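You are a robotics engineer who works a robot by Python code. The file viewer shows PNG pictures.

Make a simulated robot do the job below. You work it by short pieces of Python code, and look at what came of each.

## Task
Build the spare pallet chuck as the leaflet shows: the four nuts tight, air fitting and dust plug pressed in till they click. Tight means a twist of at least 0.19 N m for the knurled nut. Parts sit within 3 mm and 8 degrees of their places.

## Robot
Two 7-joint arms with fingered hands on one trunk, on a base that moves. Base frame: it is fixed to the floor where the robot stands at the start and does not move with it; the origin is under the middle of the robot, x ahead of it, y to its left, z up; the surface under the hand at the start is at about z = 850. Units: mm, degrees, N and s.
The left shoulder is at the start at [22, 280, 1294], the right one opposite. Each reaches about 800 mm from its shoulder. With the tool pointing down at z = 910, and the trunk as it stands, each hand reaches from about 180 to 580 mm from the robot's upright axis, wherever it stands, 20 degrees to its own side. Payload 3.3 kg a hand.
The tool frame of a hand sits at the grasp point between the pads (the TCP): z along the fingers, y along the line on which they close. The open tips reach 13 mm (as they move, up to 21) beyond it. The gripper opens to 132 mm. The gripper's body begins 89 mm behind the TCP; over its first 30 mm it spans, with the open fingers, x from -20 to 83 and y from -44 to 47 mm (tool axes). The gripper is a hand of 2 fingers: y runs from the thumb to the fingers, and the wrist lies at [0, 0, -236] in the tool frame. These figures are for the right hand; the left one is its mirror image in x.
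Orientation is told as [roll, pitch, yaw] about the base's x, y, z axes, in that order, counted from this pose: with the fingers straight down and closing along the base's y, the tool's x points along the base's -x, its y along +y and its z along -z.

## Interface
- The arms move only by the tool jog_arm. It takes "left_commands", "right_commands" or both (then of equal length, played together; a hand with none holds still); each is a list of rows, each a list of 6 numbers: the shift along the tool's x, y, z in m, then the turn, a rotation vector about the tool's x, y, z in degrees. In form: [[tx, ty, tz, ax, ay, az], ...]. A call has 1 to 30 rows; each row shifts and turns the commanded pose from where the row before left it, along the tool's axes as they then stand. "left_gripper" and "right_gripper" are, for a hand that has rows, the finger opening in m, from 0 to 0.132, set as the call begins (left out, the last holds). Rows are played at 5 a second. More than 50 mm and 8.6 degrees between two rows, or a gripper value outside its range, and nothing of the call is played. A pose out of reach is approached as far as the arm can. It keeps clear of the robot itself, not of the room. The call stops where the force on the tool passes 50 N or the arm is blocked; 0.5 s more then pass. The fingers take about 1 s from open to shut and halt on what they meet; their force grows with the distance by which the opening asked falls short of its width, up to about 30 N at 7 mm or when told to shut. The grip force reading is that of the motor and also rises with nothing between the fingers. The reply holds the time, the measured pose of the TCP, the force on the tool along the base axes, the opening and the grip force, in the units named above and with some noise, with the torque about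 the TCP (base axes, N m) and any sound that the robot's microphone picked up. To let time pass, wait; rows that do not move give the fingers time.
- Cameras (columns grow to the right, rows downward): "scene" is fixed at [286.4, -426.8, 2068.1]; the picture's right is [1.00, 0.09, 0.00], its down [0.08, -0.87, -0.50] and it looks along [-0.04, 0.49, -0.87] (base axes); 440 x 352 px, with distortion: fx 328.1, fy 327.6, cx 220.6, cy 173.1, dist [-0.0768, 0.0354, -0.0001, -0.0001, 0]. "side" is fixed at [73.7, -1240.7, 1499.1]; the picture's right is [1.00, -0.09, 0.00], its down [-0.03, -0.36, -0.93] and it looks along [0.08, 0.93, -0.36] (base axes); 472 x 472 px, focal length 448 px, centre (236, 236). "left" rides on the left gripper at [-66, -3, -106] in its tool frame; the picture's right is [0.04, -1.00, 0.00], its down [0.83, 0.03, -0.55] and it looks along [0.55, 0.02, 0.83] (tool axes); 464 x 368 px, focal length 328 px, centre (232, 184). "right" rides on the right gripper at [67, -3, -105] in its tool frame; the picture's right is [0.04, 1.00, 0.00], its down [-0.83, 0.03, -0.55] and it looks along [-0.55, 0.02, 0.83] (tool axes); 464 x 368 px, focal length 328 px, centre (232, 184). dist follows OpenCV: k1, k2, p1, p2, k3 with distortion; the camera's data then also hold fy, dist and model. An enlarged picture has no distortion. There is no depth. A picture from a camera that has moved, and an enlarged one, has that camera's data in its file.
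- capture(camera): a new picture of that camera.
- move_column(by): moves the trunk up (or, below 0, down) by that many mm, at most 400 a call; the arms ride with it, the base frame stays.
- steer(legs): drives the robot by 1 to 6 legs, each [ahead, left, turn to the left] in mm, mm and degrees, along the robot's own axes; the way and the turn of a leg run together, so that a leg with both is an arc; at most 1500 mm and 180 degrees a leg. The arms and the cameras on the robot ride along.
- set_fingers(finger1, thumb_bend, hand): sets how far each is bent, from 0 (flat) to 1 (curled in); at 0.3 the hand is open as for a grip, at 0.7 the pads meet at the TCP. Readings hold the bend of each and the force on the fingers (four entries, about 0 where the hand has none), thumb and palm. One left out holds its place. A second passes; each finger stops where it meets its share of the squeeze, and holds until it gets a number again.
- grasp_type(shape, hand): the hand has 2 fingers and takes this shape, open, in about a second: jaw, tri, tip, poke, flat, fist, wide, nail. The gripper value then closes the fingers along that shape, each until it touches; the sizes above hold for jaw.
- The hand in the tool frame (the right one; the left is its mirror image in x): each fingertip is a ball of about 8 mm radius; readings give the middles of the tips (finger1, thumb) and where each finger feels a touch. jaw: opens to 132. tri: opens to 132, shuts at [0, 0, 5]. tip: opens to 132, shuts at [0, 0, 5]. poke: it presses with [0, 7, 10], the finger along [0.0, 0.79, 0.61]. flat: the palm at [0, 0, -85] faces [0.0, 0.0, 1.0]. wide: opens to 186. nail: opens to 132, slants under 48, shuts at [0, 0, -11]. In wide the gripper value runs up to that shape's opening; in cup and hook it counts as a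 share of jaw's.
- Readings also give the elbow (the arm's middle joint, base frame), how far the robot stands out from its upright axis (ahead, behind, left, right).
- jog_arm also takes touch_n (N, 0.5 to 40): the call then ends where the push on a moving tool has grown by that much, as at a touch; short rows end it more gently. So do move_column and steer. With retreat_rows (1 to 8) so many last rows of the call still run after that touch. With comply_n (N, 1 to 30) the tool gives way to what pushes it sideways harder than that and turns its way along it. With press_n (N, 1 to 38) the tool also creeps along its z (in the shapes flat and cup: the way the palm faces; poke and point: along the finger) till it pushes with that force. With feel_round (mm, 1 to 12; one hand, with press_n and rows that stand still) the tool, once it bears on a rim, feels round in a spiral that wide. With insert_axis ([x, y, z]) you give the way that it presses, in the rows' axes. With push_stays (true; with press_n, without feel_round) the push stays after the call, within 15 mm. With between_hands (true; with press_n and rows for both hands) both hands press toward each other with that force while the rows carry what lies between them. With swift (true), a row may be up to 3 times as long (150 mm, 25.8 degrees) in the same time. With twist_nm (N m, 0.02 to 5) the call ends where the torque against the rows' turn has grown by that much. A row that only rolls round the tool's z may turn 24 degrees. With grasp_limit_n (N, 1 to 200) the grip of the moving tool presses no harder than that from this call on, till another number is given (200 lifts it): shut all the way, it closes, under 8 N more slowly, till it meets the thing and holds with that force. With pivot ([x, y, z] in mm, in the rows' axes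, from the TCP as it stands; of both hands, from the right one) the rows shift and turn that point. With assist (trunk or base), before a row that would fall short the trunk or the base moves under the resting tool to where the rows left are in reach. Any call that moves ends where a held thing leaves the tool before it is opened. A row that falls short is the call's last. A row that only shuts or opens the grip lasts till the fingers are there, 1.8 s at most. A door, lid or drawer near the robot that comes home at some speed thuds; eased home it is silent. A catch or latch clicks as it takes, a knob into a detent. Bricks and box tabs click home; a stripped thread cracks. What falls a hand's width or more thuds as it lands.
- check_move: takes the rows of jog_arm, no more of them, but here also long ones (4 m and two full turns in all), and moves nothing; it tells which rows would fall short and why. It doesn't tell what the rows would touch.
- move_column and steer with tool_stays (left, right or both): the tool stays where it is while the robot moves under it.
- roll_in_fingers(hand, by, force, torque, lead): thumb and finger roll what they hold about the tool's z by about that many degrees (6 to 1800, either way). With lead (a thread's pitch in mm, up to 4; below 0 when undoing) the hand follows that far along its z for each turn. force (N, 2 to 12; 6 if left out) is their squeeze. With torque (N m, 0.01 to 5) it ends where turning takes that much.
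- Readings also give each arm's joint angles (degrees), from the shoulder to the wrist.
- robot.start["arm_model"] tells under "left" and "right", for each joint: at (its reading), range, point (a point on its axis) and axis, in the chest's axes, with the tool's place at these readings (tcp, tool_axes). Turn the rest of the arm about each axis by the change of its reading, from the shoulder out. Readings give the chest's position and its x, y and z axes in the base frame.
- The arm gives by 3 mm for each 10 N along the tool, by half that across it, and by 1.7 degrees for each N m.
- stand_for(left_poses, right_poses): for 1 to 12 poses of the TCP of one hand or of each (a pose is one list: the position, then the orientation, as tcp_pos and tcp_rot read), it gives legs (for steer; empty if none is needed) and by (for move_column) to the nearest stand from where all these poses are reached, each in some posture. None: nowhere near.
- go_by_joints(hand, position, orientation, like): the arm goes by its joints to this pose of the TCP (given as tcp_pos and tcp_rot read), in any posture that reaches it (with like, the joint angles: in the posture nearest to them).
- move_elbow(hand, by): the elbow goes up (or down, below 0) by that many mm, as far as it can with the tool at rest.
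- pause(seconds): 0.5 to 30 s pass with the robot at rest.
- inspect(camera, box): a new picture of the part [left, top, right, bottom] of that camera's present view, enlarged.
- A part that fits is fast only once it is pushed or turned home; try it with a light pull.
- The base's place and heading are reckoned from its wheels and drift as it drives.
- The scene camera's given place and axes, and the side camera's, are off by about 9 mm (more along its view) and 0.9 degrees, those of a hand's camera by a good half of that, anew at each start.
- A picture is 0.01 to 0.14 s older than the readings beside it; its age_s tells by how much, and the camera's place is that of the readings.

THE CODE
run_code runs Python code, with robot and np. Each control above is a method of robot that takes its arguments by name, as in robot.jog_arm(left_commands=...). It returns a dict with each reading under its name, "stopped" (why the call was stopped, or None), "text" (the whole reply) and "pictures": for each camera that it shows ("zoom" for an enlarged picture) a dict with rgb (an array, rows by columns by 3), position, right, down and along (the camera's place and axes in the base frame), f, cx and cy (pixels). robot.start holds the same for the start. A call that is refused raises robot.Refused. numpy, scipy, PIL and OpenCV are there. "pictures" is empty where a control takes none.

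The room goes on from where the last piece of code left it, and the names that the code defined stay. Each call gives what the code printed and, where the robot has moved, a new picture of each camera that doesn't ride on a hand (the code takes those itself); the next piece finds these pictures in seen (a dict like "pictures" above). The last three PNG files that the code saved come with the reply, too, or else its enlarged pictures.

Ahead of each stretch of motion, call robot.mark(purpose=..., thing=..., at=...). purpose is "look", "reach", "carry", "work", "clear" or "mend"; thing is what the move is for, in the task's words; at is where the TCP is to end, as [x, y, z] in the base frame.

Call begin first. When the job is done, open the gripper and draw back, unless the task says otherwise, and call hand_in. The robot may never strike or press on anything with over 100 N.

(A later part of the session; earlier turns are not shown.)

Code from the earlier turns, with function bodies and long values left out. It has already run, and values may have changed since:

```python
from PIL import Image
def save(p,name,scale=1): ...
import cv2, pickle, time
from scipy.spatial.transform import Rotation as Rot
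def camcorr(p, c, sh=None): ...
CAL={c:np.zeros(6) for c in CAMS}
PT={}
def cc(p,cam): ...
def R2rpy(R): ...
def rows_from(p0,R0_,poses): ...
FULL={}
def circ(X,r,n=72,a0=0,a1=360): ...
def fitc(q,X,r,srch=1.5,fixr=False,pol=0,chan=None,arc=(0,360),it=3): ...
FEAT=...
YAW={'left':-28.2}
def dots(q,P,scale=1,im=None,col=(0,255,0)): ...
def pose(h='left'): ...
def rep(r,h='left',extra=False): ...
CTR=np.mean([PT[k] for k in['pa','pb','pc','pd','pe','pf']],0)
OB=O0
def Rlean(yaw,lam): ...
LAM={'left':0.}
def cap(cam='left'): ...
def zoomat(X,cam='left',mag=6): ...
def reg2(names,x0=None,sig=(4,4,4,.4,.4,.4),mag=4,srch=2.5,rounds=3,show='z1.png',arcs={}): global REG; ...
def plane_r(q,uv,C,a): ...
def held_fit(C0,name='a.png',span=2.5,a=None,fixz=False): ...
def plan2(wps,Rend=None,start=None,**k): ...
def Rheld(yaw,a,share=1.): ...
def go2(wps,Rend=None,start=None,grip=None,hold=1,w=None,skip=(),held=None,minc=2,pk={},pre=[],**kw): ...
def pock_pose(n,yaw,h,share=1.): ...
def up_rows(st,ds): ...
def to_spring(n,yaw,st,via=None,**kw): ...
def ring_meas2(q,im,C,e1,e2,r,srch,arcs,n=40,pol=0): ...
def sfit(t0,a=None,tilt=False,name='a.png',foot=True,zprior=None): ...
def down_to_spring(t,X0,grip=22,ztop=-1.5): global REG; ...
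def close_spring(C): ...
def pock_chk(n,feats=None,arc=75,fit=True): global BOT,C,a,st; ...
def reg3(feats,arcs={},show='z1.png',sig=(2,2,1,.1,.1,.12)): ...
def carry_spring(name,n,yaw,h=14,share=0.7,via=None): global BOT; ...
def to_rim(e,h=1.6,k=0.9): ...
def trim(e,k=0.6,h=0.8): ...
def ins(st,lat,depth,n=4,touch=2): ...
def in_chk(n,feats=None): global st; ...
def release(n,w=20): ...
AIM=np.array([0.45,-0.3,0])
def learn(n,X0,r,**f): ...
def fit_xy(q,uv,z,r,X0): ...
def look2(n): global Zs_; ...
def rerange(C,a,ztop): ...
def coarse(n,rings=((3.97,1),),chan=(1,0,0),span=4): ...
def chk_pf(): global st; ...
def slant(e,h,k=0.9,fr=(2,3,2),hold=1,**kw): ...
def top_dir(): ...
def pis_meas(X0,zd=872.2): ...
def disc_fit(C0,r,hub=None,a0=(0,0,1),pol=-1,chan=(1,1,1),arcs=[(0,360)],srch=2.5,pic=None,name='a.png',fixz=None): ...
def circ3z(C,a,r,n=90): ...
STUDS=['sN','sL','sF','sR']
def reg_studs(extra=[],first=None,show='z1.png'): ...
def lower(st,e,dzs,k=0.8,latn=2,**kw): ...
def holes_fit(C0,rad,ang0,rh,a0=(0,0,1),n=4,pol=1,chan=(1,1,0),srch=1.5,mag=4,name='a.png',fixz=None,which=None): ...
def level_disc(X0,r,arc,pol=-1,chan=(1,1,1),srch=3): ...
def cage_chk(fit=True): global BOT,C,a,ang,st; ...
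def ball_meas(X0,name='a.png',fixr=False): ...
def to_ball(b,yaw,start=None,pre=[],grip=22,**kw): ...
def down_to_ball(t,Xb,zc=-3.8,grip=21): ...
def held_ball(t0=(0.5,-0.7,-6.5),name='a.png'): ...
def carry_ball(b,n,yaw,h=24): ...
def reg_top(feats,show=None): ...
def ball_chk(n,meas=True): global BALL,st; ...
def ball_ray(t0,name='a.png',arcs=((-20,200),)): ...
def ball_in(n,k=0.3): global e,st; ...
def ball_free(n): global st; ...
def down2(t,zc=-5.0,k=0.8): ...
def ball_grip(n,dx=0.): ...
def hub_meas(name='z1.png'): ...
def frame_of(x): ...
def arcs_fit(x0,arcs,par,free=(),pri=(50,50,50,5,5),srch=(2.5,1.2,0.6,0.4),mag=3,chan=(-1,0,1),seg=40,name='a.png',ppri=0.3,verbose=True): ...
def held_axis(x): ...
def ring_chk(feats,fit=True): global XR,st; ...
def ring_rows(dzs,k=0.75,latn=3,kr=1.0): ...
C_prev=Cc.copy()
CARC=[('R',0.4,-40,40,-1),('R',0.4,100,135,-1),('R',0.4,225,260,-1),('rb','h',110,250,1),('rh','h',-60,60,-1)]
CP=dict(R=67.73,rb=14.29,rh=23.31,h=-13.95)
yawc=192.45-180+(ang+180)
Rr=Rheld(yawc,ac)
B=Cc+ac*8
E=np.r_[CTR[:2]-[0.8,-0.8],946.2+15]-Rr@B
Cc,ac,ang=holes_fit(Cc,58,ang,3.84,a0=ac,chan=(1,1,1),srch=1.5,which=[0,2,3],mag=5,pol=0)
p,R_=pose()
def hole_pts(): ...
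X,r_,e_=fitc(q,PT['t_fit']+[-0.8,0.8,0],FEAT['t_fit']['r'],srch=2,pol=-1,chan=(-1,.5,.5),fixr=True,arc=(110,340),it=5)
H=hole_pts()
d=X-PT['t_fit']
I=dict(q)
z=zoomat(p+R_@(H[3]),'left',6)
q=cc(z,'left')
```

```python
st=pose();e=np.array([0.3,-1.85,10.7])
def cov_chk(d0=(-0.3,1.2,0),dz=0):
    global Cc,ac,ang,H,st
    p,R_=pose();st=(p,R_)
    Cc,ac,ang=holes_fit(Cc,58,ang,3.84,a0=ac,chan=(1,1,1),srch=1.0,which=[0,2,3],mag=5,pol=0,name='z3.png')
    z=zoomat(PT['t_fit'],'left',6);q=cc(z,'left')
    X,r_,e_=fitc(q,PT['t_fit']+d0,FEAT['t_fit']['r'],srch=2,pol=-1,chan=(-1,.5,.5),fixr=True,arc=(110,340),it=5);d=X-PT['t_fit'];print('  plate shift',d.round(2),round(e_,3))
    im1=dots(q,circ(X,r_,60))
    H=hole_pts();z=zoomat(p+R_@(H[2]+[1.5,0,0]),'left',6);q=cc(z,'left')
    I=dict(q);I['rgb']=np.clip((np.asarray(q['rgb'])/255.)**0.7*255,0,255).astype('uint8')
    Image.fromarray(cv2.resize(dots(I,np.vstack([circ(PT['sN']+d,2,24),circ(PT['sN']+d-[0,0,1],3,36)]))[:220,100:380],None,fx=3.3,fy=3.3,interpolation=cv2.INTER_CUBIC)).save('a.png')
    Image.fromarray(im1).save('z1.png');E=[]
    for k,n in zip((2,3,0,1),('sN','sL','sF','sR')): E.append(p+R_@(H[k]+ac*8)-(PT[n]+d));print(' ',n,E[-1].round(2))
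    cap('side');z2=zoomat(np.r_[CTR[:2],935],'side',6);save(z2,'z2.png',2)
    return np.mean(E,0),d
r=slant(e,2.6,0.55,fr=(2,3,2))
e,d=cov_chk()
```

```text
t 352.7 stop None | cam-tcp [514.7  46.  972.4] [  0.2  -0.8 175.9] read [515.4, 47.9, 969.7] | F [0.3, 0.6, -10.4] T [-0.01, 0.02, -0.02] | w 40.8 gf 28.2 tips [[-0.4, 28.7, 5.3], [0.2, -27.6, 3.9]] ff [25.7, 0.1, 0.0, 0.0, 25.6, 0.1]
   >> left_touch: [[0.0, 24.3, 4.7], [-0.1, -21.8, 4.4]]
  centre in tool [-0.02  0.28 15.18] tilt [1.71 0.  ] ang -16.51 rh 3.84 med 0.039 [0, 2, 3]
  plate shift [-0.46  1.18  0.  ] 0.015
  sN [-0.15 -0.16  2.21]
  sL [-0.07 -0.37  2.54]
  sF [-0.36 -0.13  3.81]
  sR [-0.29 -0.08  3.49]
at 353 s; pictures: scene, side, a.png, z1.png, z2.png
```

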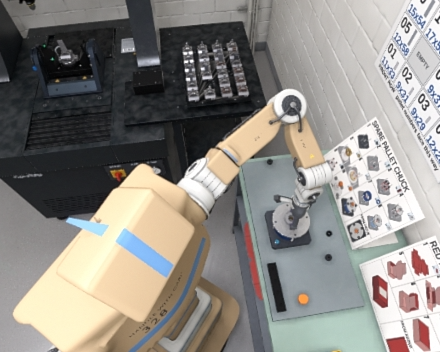

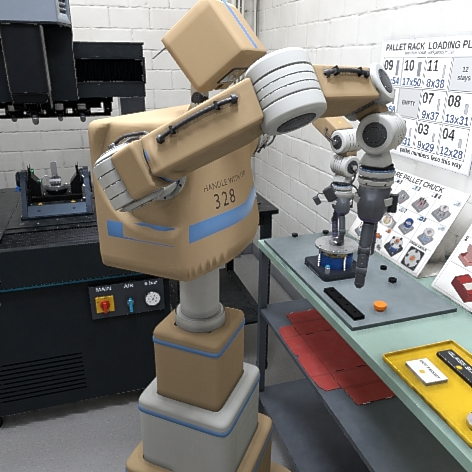

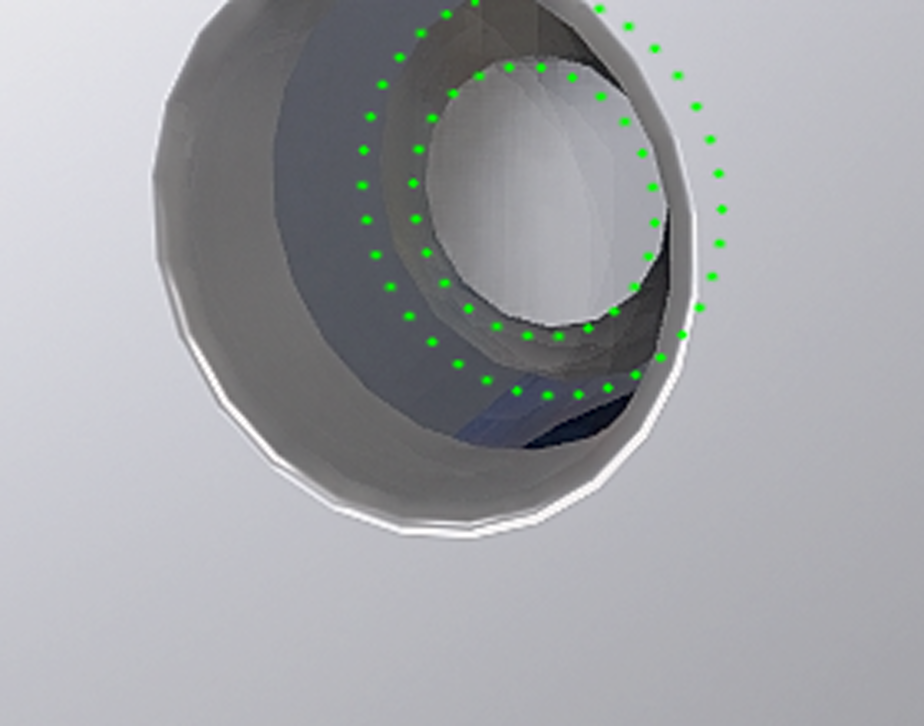

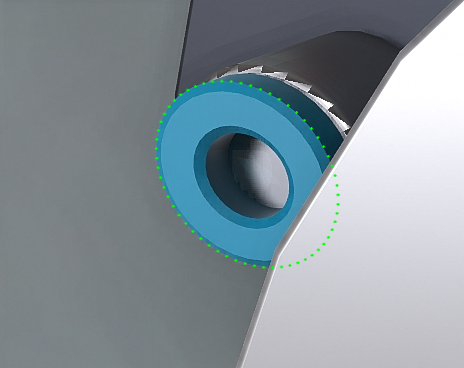

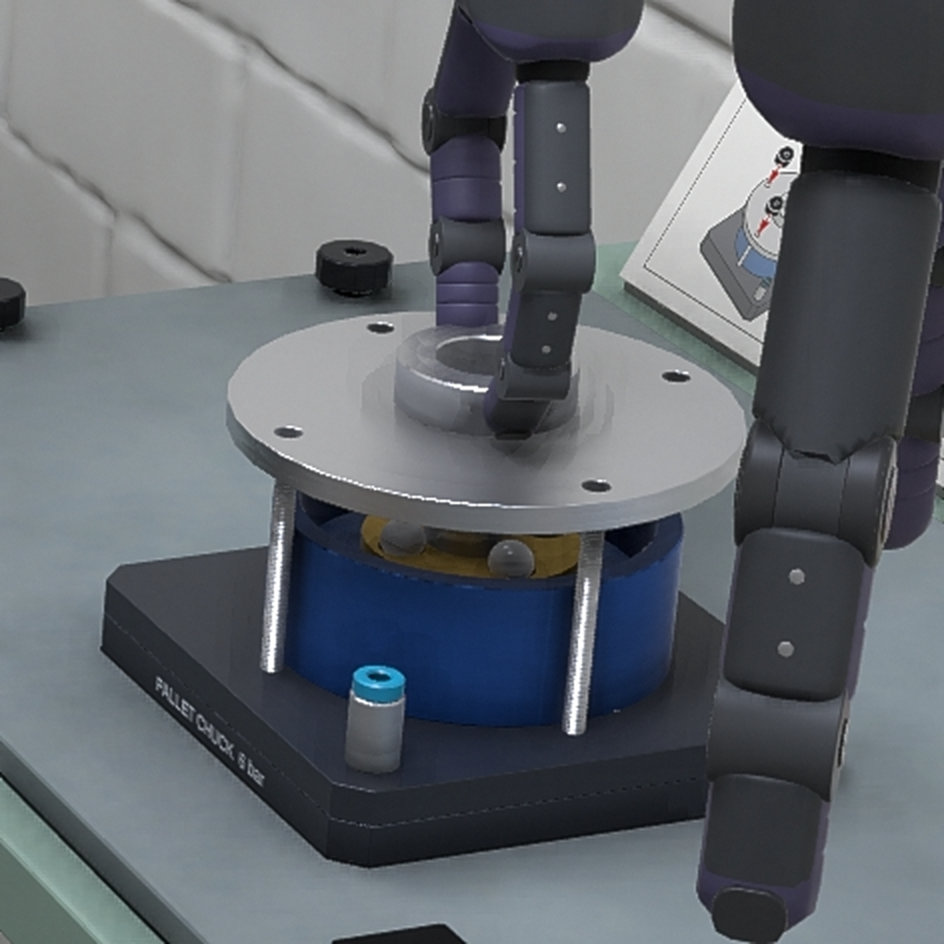

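```python
e=np.array([0,-0.4,3.0])
r=lower(st,e,[1.2,1.3,1.3,1.5,2,3,3,2.5,1,0],k=0.25,latn=2,touch_n=4)
e,d=cov_chk(d)
```

```text
t 354.9 stop None | cam-tcp [513.6  45.5 956.9] [  0.2  -0.9 175.8] read [515.7, 49.7, 955.1] | F [-0.2, -0.4, -9.5] T [0.04, 0.02, 0.01] | w 40.8 gf 28.4 tips [[-0.4, 28.7, 5.3], [0.2, -27.6, 3.9]] ff [25.6, 0.1, 0.0, 0.1, 25.8, 0.0]
   >> left_touch: [[0.0, 23.8, 5.3], [0.3, -21.6, 4.1]]
  centre in tool [-0.24  0.47 15.61] tilt [ 2.24 -1.47] ang -16.87 rh 3.97 med 0.050 [0, 2, 3]
  plate shift [-2.39  0.71  0.  ] 0.018
  sN [  0.58  -0.48 -14.56]
  sL [  0.27  -0.47 -12.07]
  sF [  0.2    0.12 -11.19]
  sR [  0.67  -0.04 -13.67]
at 355 s; pictures: scene, side, a.png, z1.png, z2.png
```

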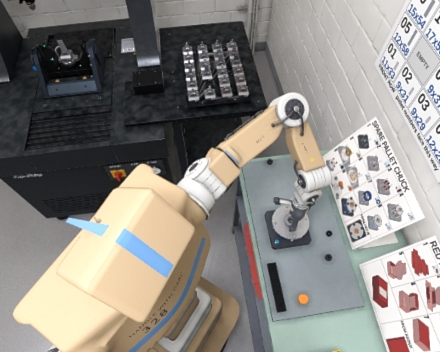

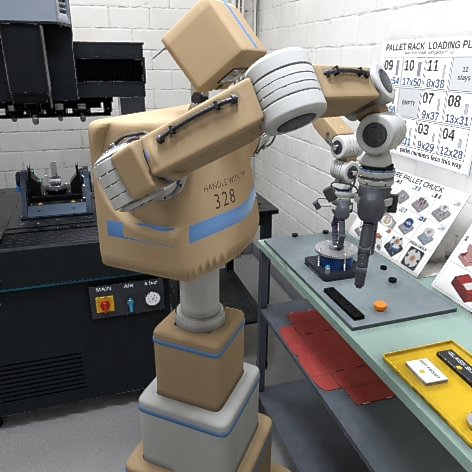

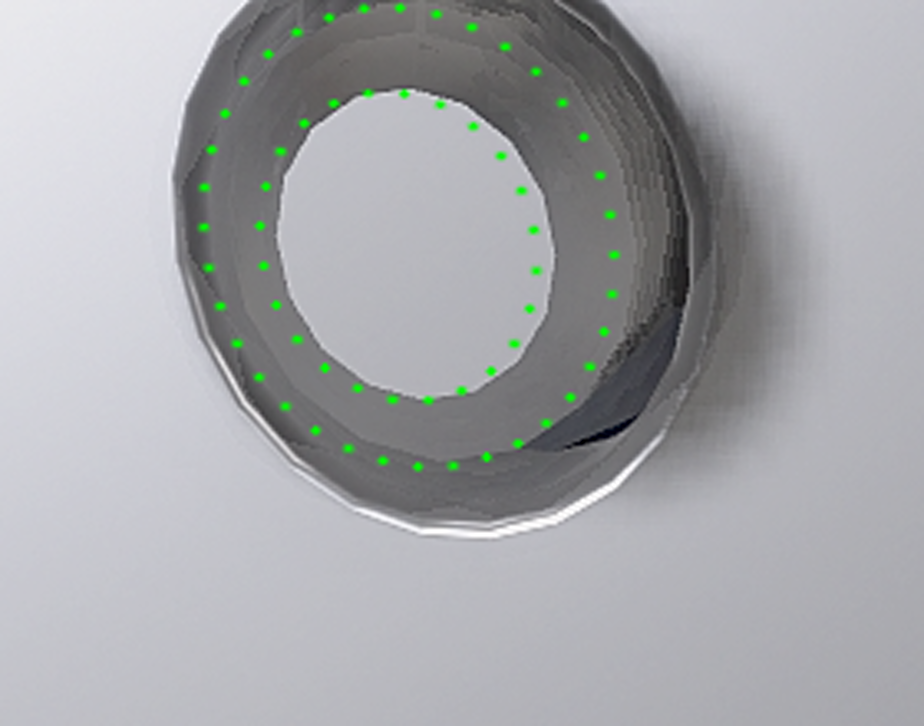

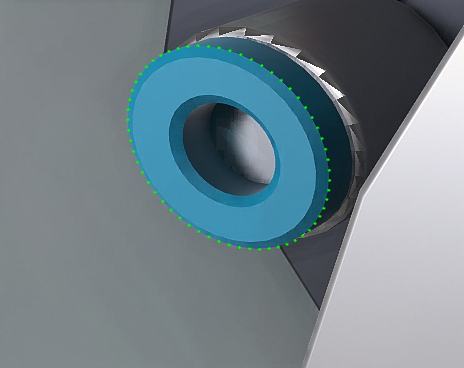

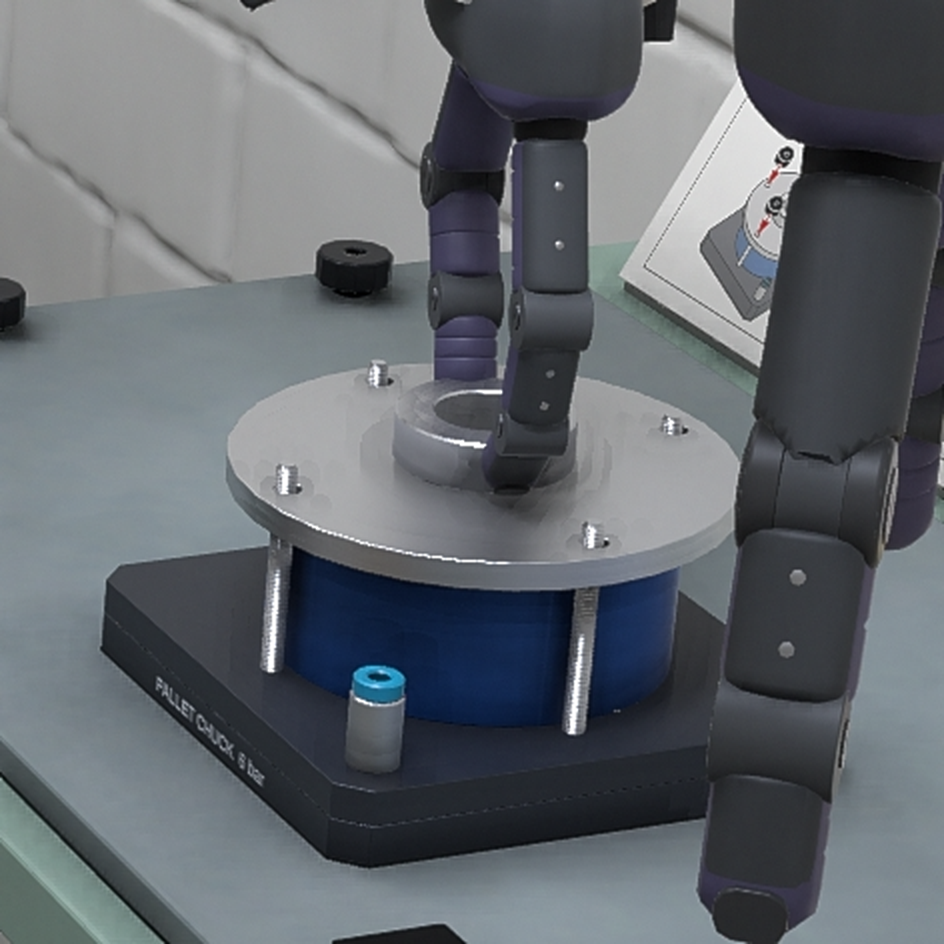

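```python
p,R_=pose()
x,_=arcs_fit(np.r_[Cc,1.7,0],CARC,CP,pri=(1,1,1,1,1),chan=(1,1,1),name='z1.png',srch=(1.2,.8,.5,.4))
REG=np.r_[-d[:2],0,0,0,0];st=reg2(['sN','sL','sF','t_fit'],x0=REG,sig=(2,2,1.2,.1,.1,.12),srch=1.0,show='z2.png')
a=st[1]@held_axis(x);Bw=st[0]+st[1]@(x[:3]+held_axis(x)*8);print('cover bottom',Bw.round(2),'tilt',np.degrees(a[:2]).round(2),'hub',PT['hub'],'CTR',CTR)
z=zoomat(p+R_@np.array([2,0,6.]),'left',5);q=camcorr(z,CAL['left'],REG);I=dict(q);I['rgb']=np.clip((np.asarray(q['rgb'])/255.)**0.6*255,0,255).astype('uint8')
Image.fromarray(cv2.resize(dots(I,np.vstack([circ(PT['hub'],12.95,60),circ(PT['hub']+[0,0,.5],9,40)])),None,fx=2,fy=2,interpolation=cv2.INTER_CUBIC)).save('a.png')
```

```text
fit [-0.04  0.33 15.38  2.07 -0.66] {} med 0.036 n 215
  reg ['sN', 'sL', 'sF', 't_fit'] [ 2.29 -1.13 -0.61  0.03 -0.09 -0.03] rms 0.76
cover bottom [515.92  44.03 933.04] tilt [1.32 0.37] hub [514.75  45.1  929.8 ] CTR [515.33966219  44.66340004 886.28564626]
at 355 s; pictures: z1.png, z2.png, a.png
```

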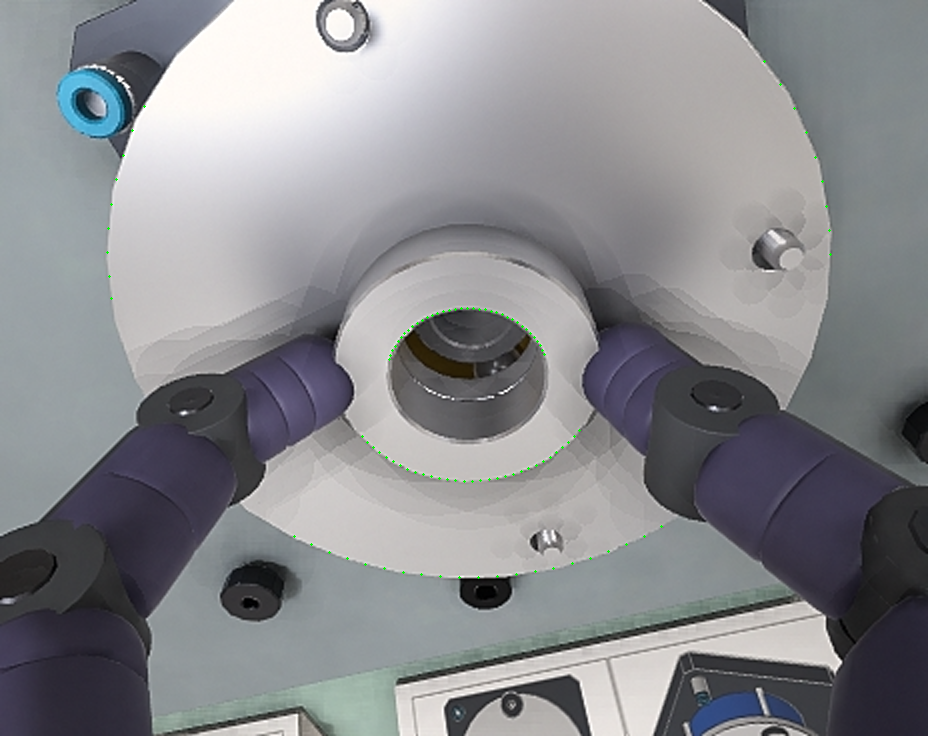

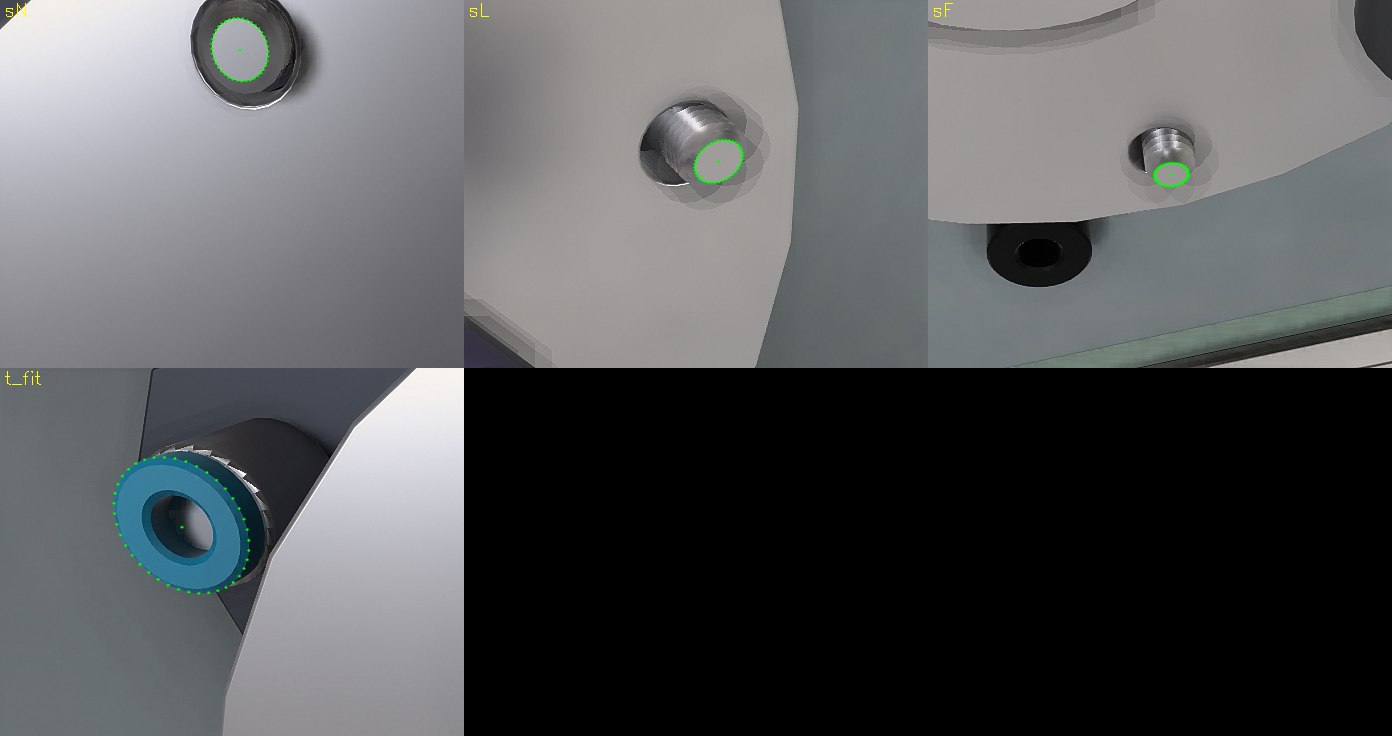

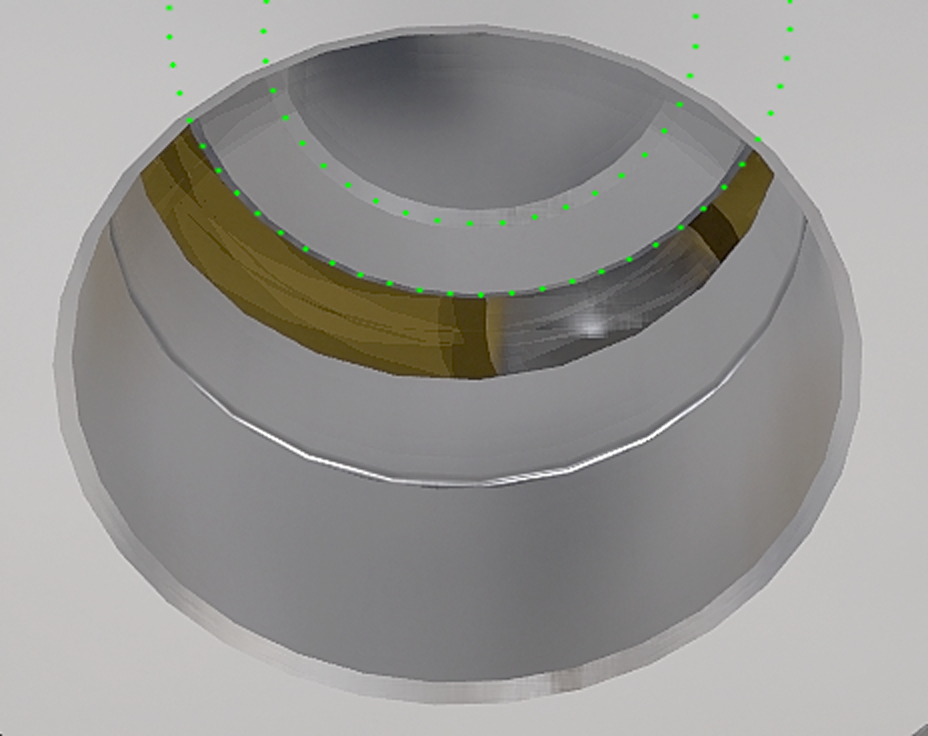

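```python
XC=x.copy();TGT=0.45*CTR[:2]+0.55*PT['hub'][:2]
def cov_rows(dzs,k=0.6,latn=2,kr=0.8):
    a=held_axis(XC);Rr=Rheld(R2rpy(st[1])[2],a);rv=Rot.from_matrix(st[1].T@Rr).as_rotvec()*kr;B=XC[:3]+a*8;B0=st[0]+st[1]@B
    lat=np.r_[TGT-B0[:2],0]*k;poses=[];z=0
    for i,d_ in enumerate(dzs):
        s=min(1,(i+1)/latn);z+=d_;Ri=st[1]@Rot.from_rotvec(rv*s).as_matrix();poses.append((B0+lat*s-[0,0,z]-Ri@B,Ri))
    print('  lat',lat.round(2),'rot',np.degrees(rv).round(2));return rows_from(st[0],st[1],poses)
def cov_chk2():
    global XC,st
    XC,_=arcs_fit(XC,CARC,CP,pri=(1,1,1,1,1),chan=(1,1,1),name='z1.png',srch=(1.5,.8,.5,.4))
    st=reg_top(['sN','sL','sF','t_fit']);a=st[1]@held_axis(XC);Bw=st[0]+st[1]@(XC[:3]+held_axis(XC)*8)
    print('  cover bottom',Bw.round(2),'tilt',np.degrees(a[:2]).round(2),'- hub',(Bw-PT['hub'])[:2].round(2))
    p,R_=pose();z=zoomat(p+R_@np.array([2,0,6.]),'left',5);q=camcorr(z,CAL['left'],REG);I=dict(q);I['rgb']=np.clip((np.asarray(q['rgb'])/255.)**0.6*255,0,255).astype('uint8')
    Image.fromarray(cv2.resize(dots(I,np.vstack([circ(PT['hub'],12.95,60),circ(PT['hub']+[0,0,.5],9,40)])),None,fx=2,fy=2,interpolation=cv2.INTER_CUBIC)).save('a.png');return Bw
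r=rep(robot.jog_arm(left_commands=cov_rows([0.5,0.6,0]),touch_n=4))
Bw=cov_chk2()
```

```text
lat [-0.54  0.52  0.  ] rot [-0.37 -1.03  0.  ]
t 355.7 stop None | cam-tcp [514.7  47.5 955.9] [  0.5  -1.9 175.8] read [516.1, 49.3, 954.5] | F [0.7, -0.4, -9.2] T [0.04, -0.01, 0.03] | w 40.8 gf 28.1 tips [[-0.4, 28.7, 5.3], [0.2, -27.6, 3.9]] ff [25.7, 0.0, 0.0, 0.0, 25.4, 0.0]
   >> left_touch: [[0.0, 23.8, 5.0], [-0.4, -21.9, 4.8]]
  fit [ 0.09  0.36 15.42  2.59 -0.64] {} med 0.032 n 219
  coarse sN [ 0.9 -1.3] 1.0
  reg ['sN', 'sL', 'sF', 't_fit'] [ 0.96 -1.52 -0.88  0.05 -0.02 -0.07] rms 0.71
  cover bottom [515.31  45.58 931.59] tilt [0.68 0.14] - hub [0.56 0.48]
at 356 s; pictures: scene, side, z1.png, a.png
```

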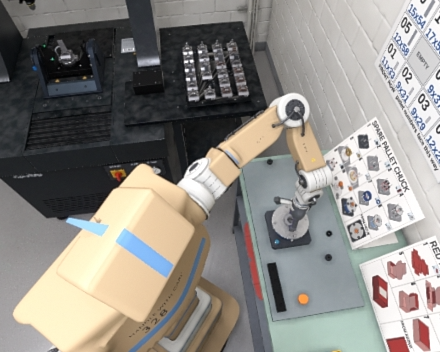

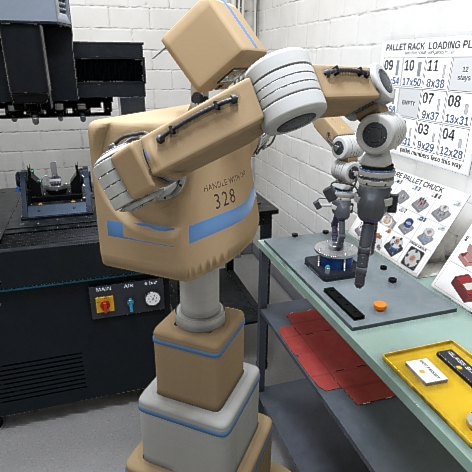

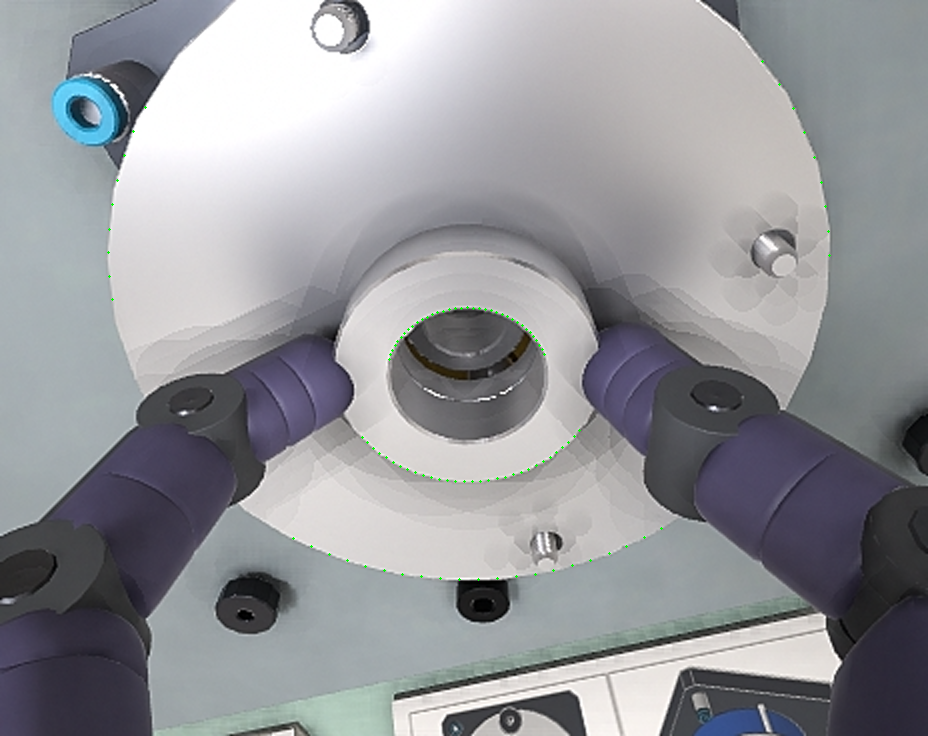

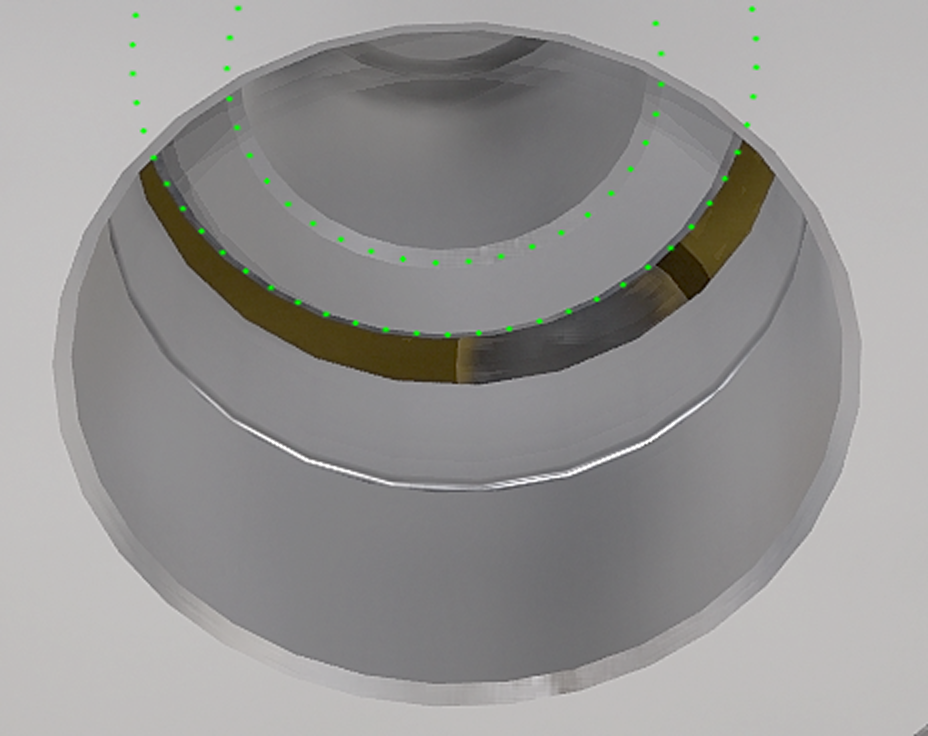

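```python
r=rep(robot.jog_arm(left_commands=cov_rows([1,1.2,1.4,1.4,1.2,1,1,1,0.8,0],k=0.15,kr=0.6),touch_n=8))
Bw=cov_chk2()
cap('side');save(zoomat(np.r_[CTR[:2],925],'side',6),'z2.png',2)
```

```text
lat [-0.04 -0.1   0.  ] rot [-0.11 -0.4   0.  ]
t 358.0 stop stopped in row 9 (left hand): the force on the tool changed by as much as was asked; the commanded pose now lies on the row's line, as far along as the tool got | cam-tcp [514.9  47.6 951. ] [  0.6  -2.6 175.7] read [515.0, 49.0, 947.6] | F [0.4, -0.4, -8.4] T [0.0, -0.02, 0.01] | w 40.6 gf 27.9 tips [[-0.4, 28.7, 5.3], [0.2, -27.6, 3.9]] ff [26.5, 0.1, 0.1, 0.0, 26.5, 0.0]
   >> left_touch: [[0.1, 24.2, 4.7], [-0.2, -22.2, 4.0]]
   >> stopped in row 9 (left hand): the force on the tool changed by as much as was asked; the commanded pose now lies on the row's line, as far along as the tool got
  fit [ 0.07  0.45 15.31  2.57 -0.56] {} med 0.038 n 222
  coarse sN [ 0.5 -2.1] 1.0
  reg ['sN', 'sL', 'sF', 't_fit'] [ 0.52 -2.45 -1.4   0.04 -0.04  0.  ] rms 0.76
  cover bottom [514.88  44.69 926.35] tilt [ 0.05 -0.05] - hub [ 0.13 -0.41]
at 358 s; pictures: scene, side, z1.png, a.png, z2.png
```

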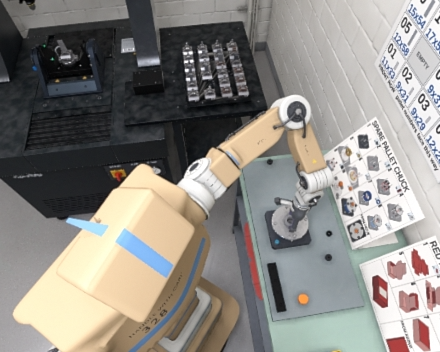

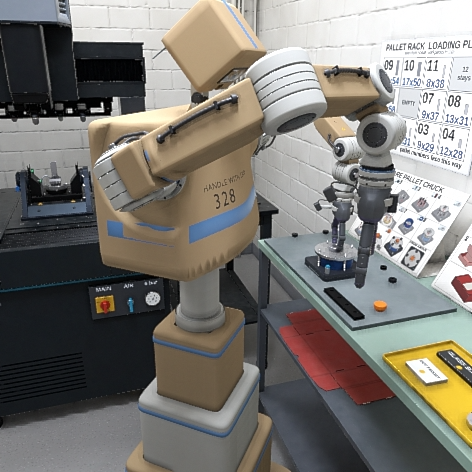

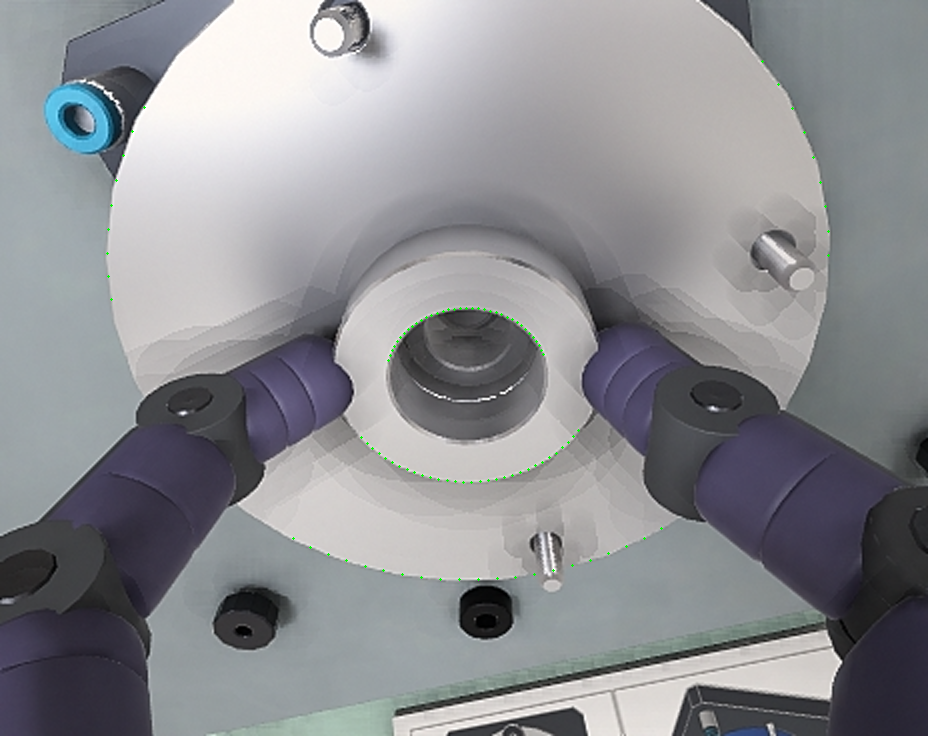

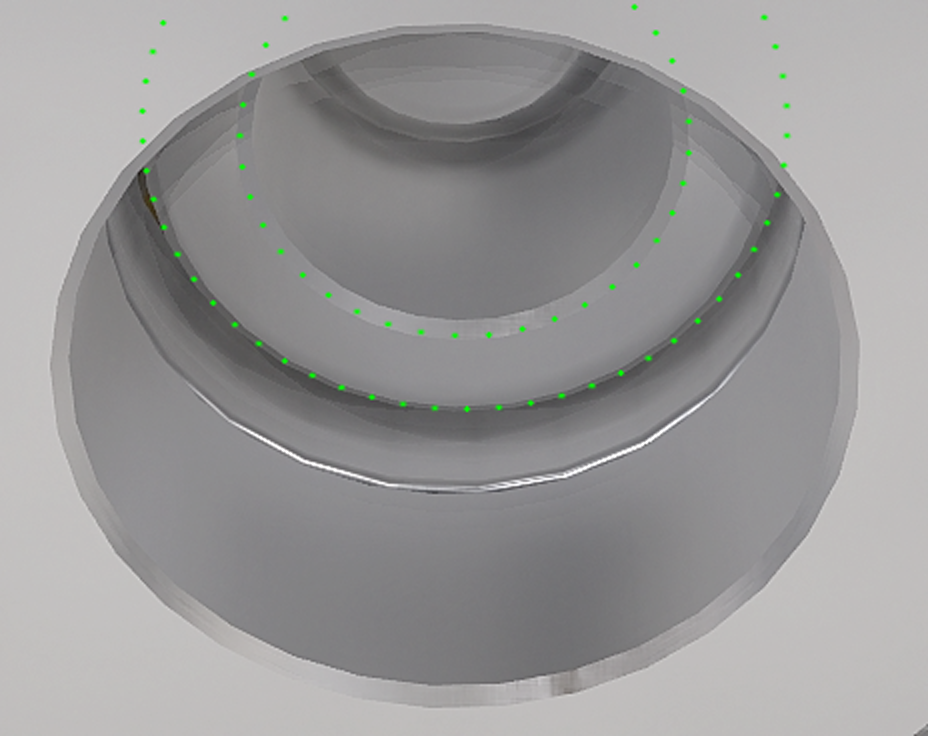

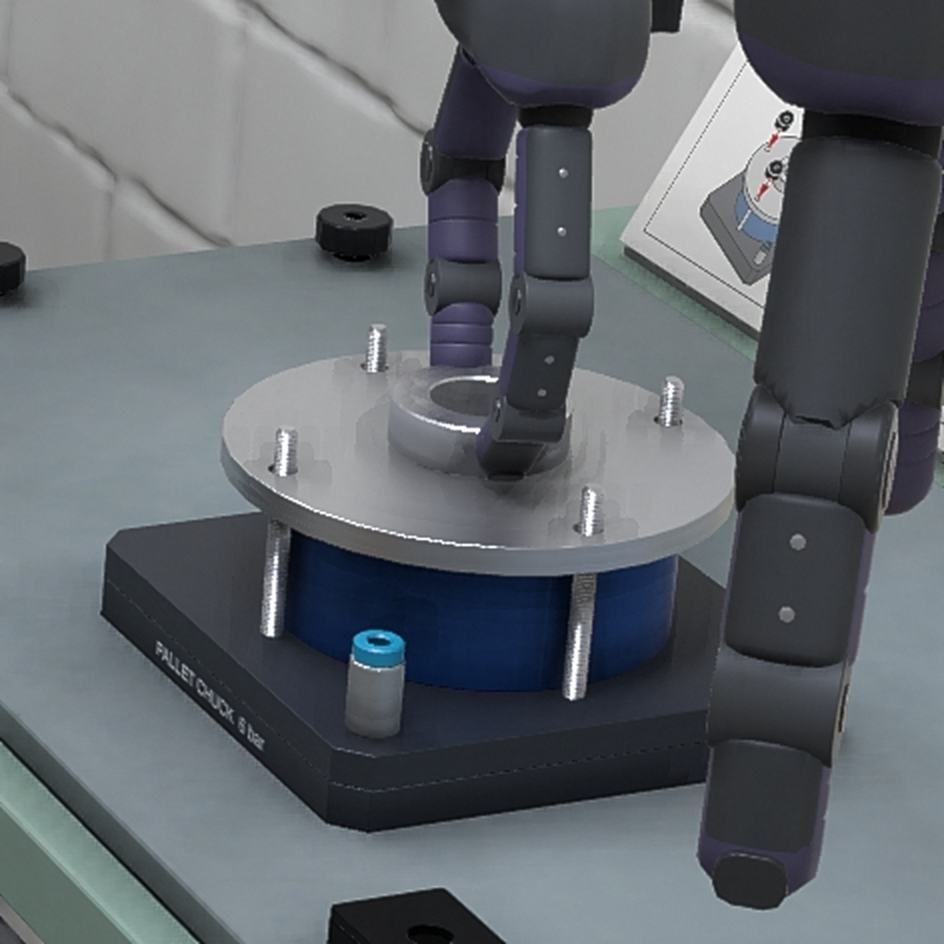

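```python
robot.mark(purpose='clear',thing='cover',at=[float(CTR[0]),float(CTR[1]),972.])
r=rep(robot.jog_arm(left_commands=up_rows(st,[-1.2,-0.8])+[[0.]*6]*2+up_rows(st,[5,9,9]),left_gripper=0.056))
OB['cov']=(CTR[:2].copy(),68,934.3);OB['covh']=(CTR[:2].copy(),24,948.4);OB.pop('pis',None)
st=reg_top(STUDS+['t_fit'])
a=st[1].T@[0,0,-1.];x,_=arcs_fit(np.r_[st[1].T@(np.r_[CTR[:2],934.3]-st[0]),np.degrees(a[:2])],CARC,CP,pri=(1,1,1,1,1),chan=(1,1,1),srch=(1.5,.8,.5,.4))
print('cover top',(st[0]+st[1]@x[:3]).round(2),np.degrees((st[1]@held_axis(x))[:2]).round(2));COV=st[0]+st[1]@x[:3]
cap('scene');z=robot.inspect(camera='scene',box=[320,115,430,250])['pictures']['zoom'];save(z,'z1.png',2)
```

```text
t 360.0 stop None | cam-tcp [514.9  47.1 968.3] [  0.6  -2.6 175.8] read [516.2, 48.4, 966.7] | F [0.5, 0.3, 0.0] T [0.01, -0.01, -0.01] | w 55.4 gf 0.0 tips [[0.4, 34.8, 5.2], [-0.3, -36.7, 5.4]] ff [0.0, 0.0, 0.0, 0.0, 0.0, 0.0]
  coarse sN [ 1.6 -2. ] 1.0
  reg ['sN', 'sL', 'sF', 't_fit'] [ 1.51 -2.13 -0.27  0.03 -0.08 -0.02] rms 0.69
  fit [-0.17  0.13 33.84  2.54 -0.55] {} med 0.037 n 215
cover top [514.89  44.7  934.35] [ 0.01 -0.03]
at 360 s; pictures: scene, side, a.png, z1.png
```

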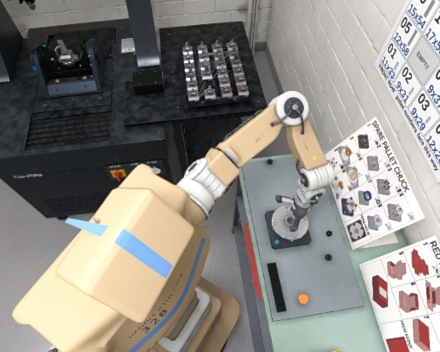

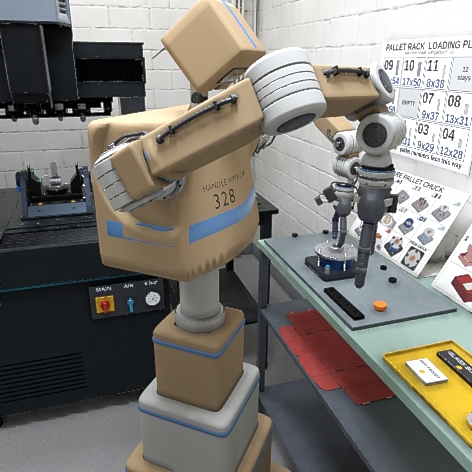

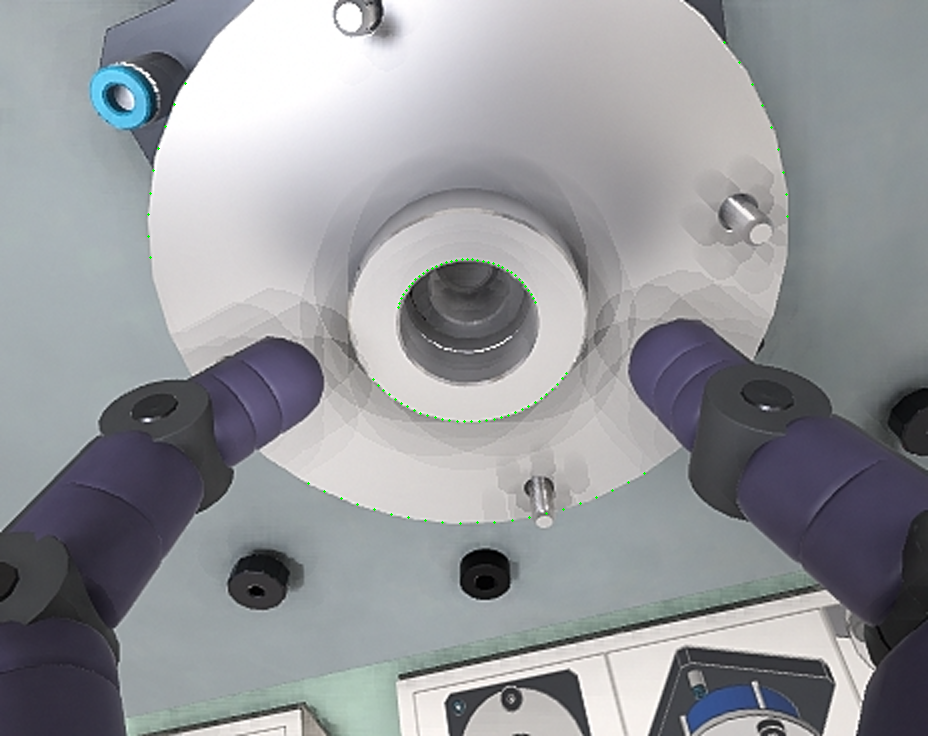

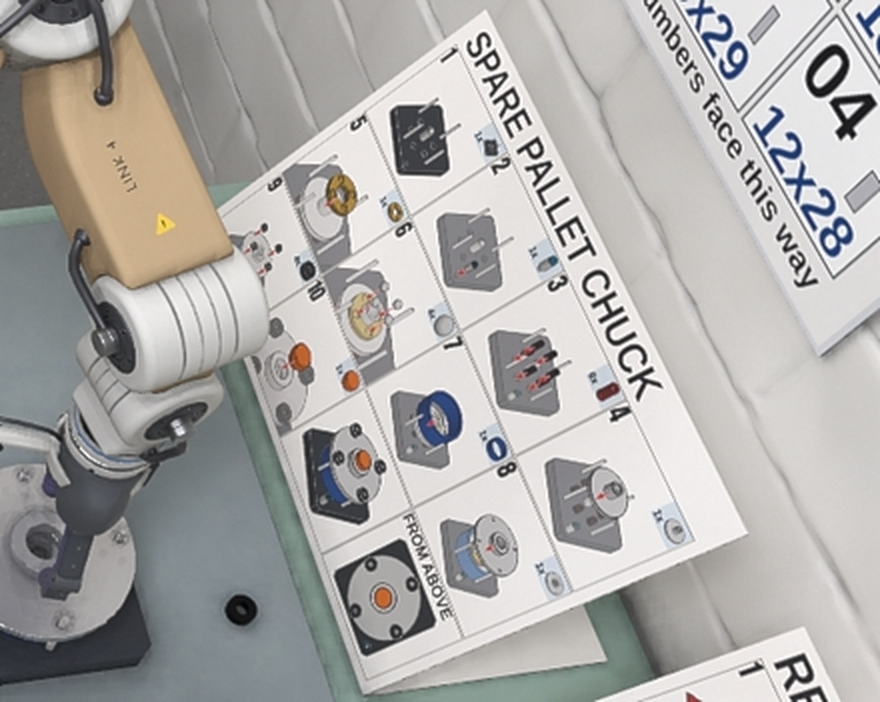

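```python
print([ (j['range']) for j in robot.start['arm_model']['left']['joints']] if 'joints' in robot.start['arm_model']['left'] else robot.start['arm_model']['left'].keys())
YAW['left']=175.8;LAM['left']=0
def to_nut(n,yaw,start,pre=[],zt=976,grip=38,w=None):
    p,R_=start;Rg=Rlean(yaw,0);E=np.r_[PT[n][:2],901]-Rg@AIM;y0=YAW['left']
    robot.mark(purpose='reach',thing='knurled nut',at=[float(E[0]),float(E[1]),878.])
    w0=[(np.r_[p[:2],zt],y0)] if p[2]<zt-10 else []
    D=np.linalg.norm(E[:2]-p[:2]);s=max(0.55,1-90/D)
    return go2(w0+[(np.r_[p[:2]+(E[:2]-p[:2])*s,zt],y0+(yaw-y0)*s),(np.r_[E[:2],935],yaw),(E,yaw)],start=start,pre=pre,grip=grip,w=w or grip,skip=(n,),pk=dict(blend=25,v=36,ramp=1.5),minc=4)
r=to_nut('n2',205,st,w=56)
save(FULL['left'],'a.png',2)
z=zoomat(PT['n2']-[0,0,4],'left',6);I=np.clip((np.asarray(z['rgb'])/255.)**0.55*255,0,255).astype('uint8');Image.fromarray(cv2.resize(I,None,fx=2,fy=2,interpolation=cv2.INTER_CUBIC)).save('z1.png')
```

```text
dict_keys(['at', 'range', 'point', 'axis', 'slides', 'tcp', 'tool_axes'])
t 362.1 stop None | cam-tcp [611.2 201.5 904.6] [   0.3    0.1 -155.4] read [612.2, 203.4, 900.9] | F [0.2, -0.1, -0.6] T [0.02, 0.0, -0.01] | w 37.3 gf 0.0 tips [[-0.2, 26.6, 4.1], [-0.4, -27.7, 5.3]] ff [0.1, 0.0, 0.1, 0.1, 0.0, 0.1]
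   rows 9 clear (8.4, 'covh', 0) err [0.3 1.  3.6] q [-65.3, 110.0, 13.2, 71.0, -39.3, 23.0, 58.3]
at 362 s; pictures: scene, side, a.png, z1.png
```

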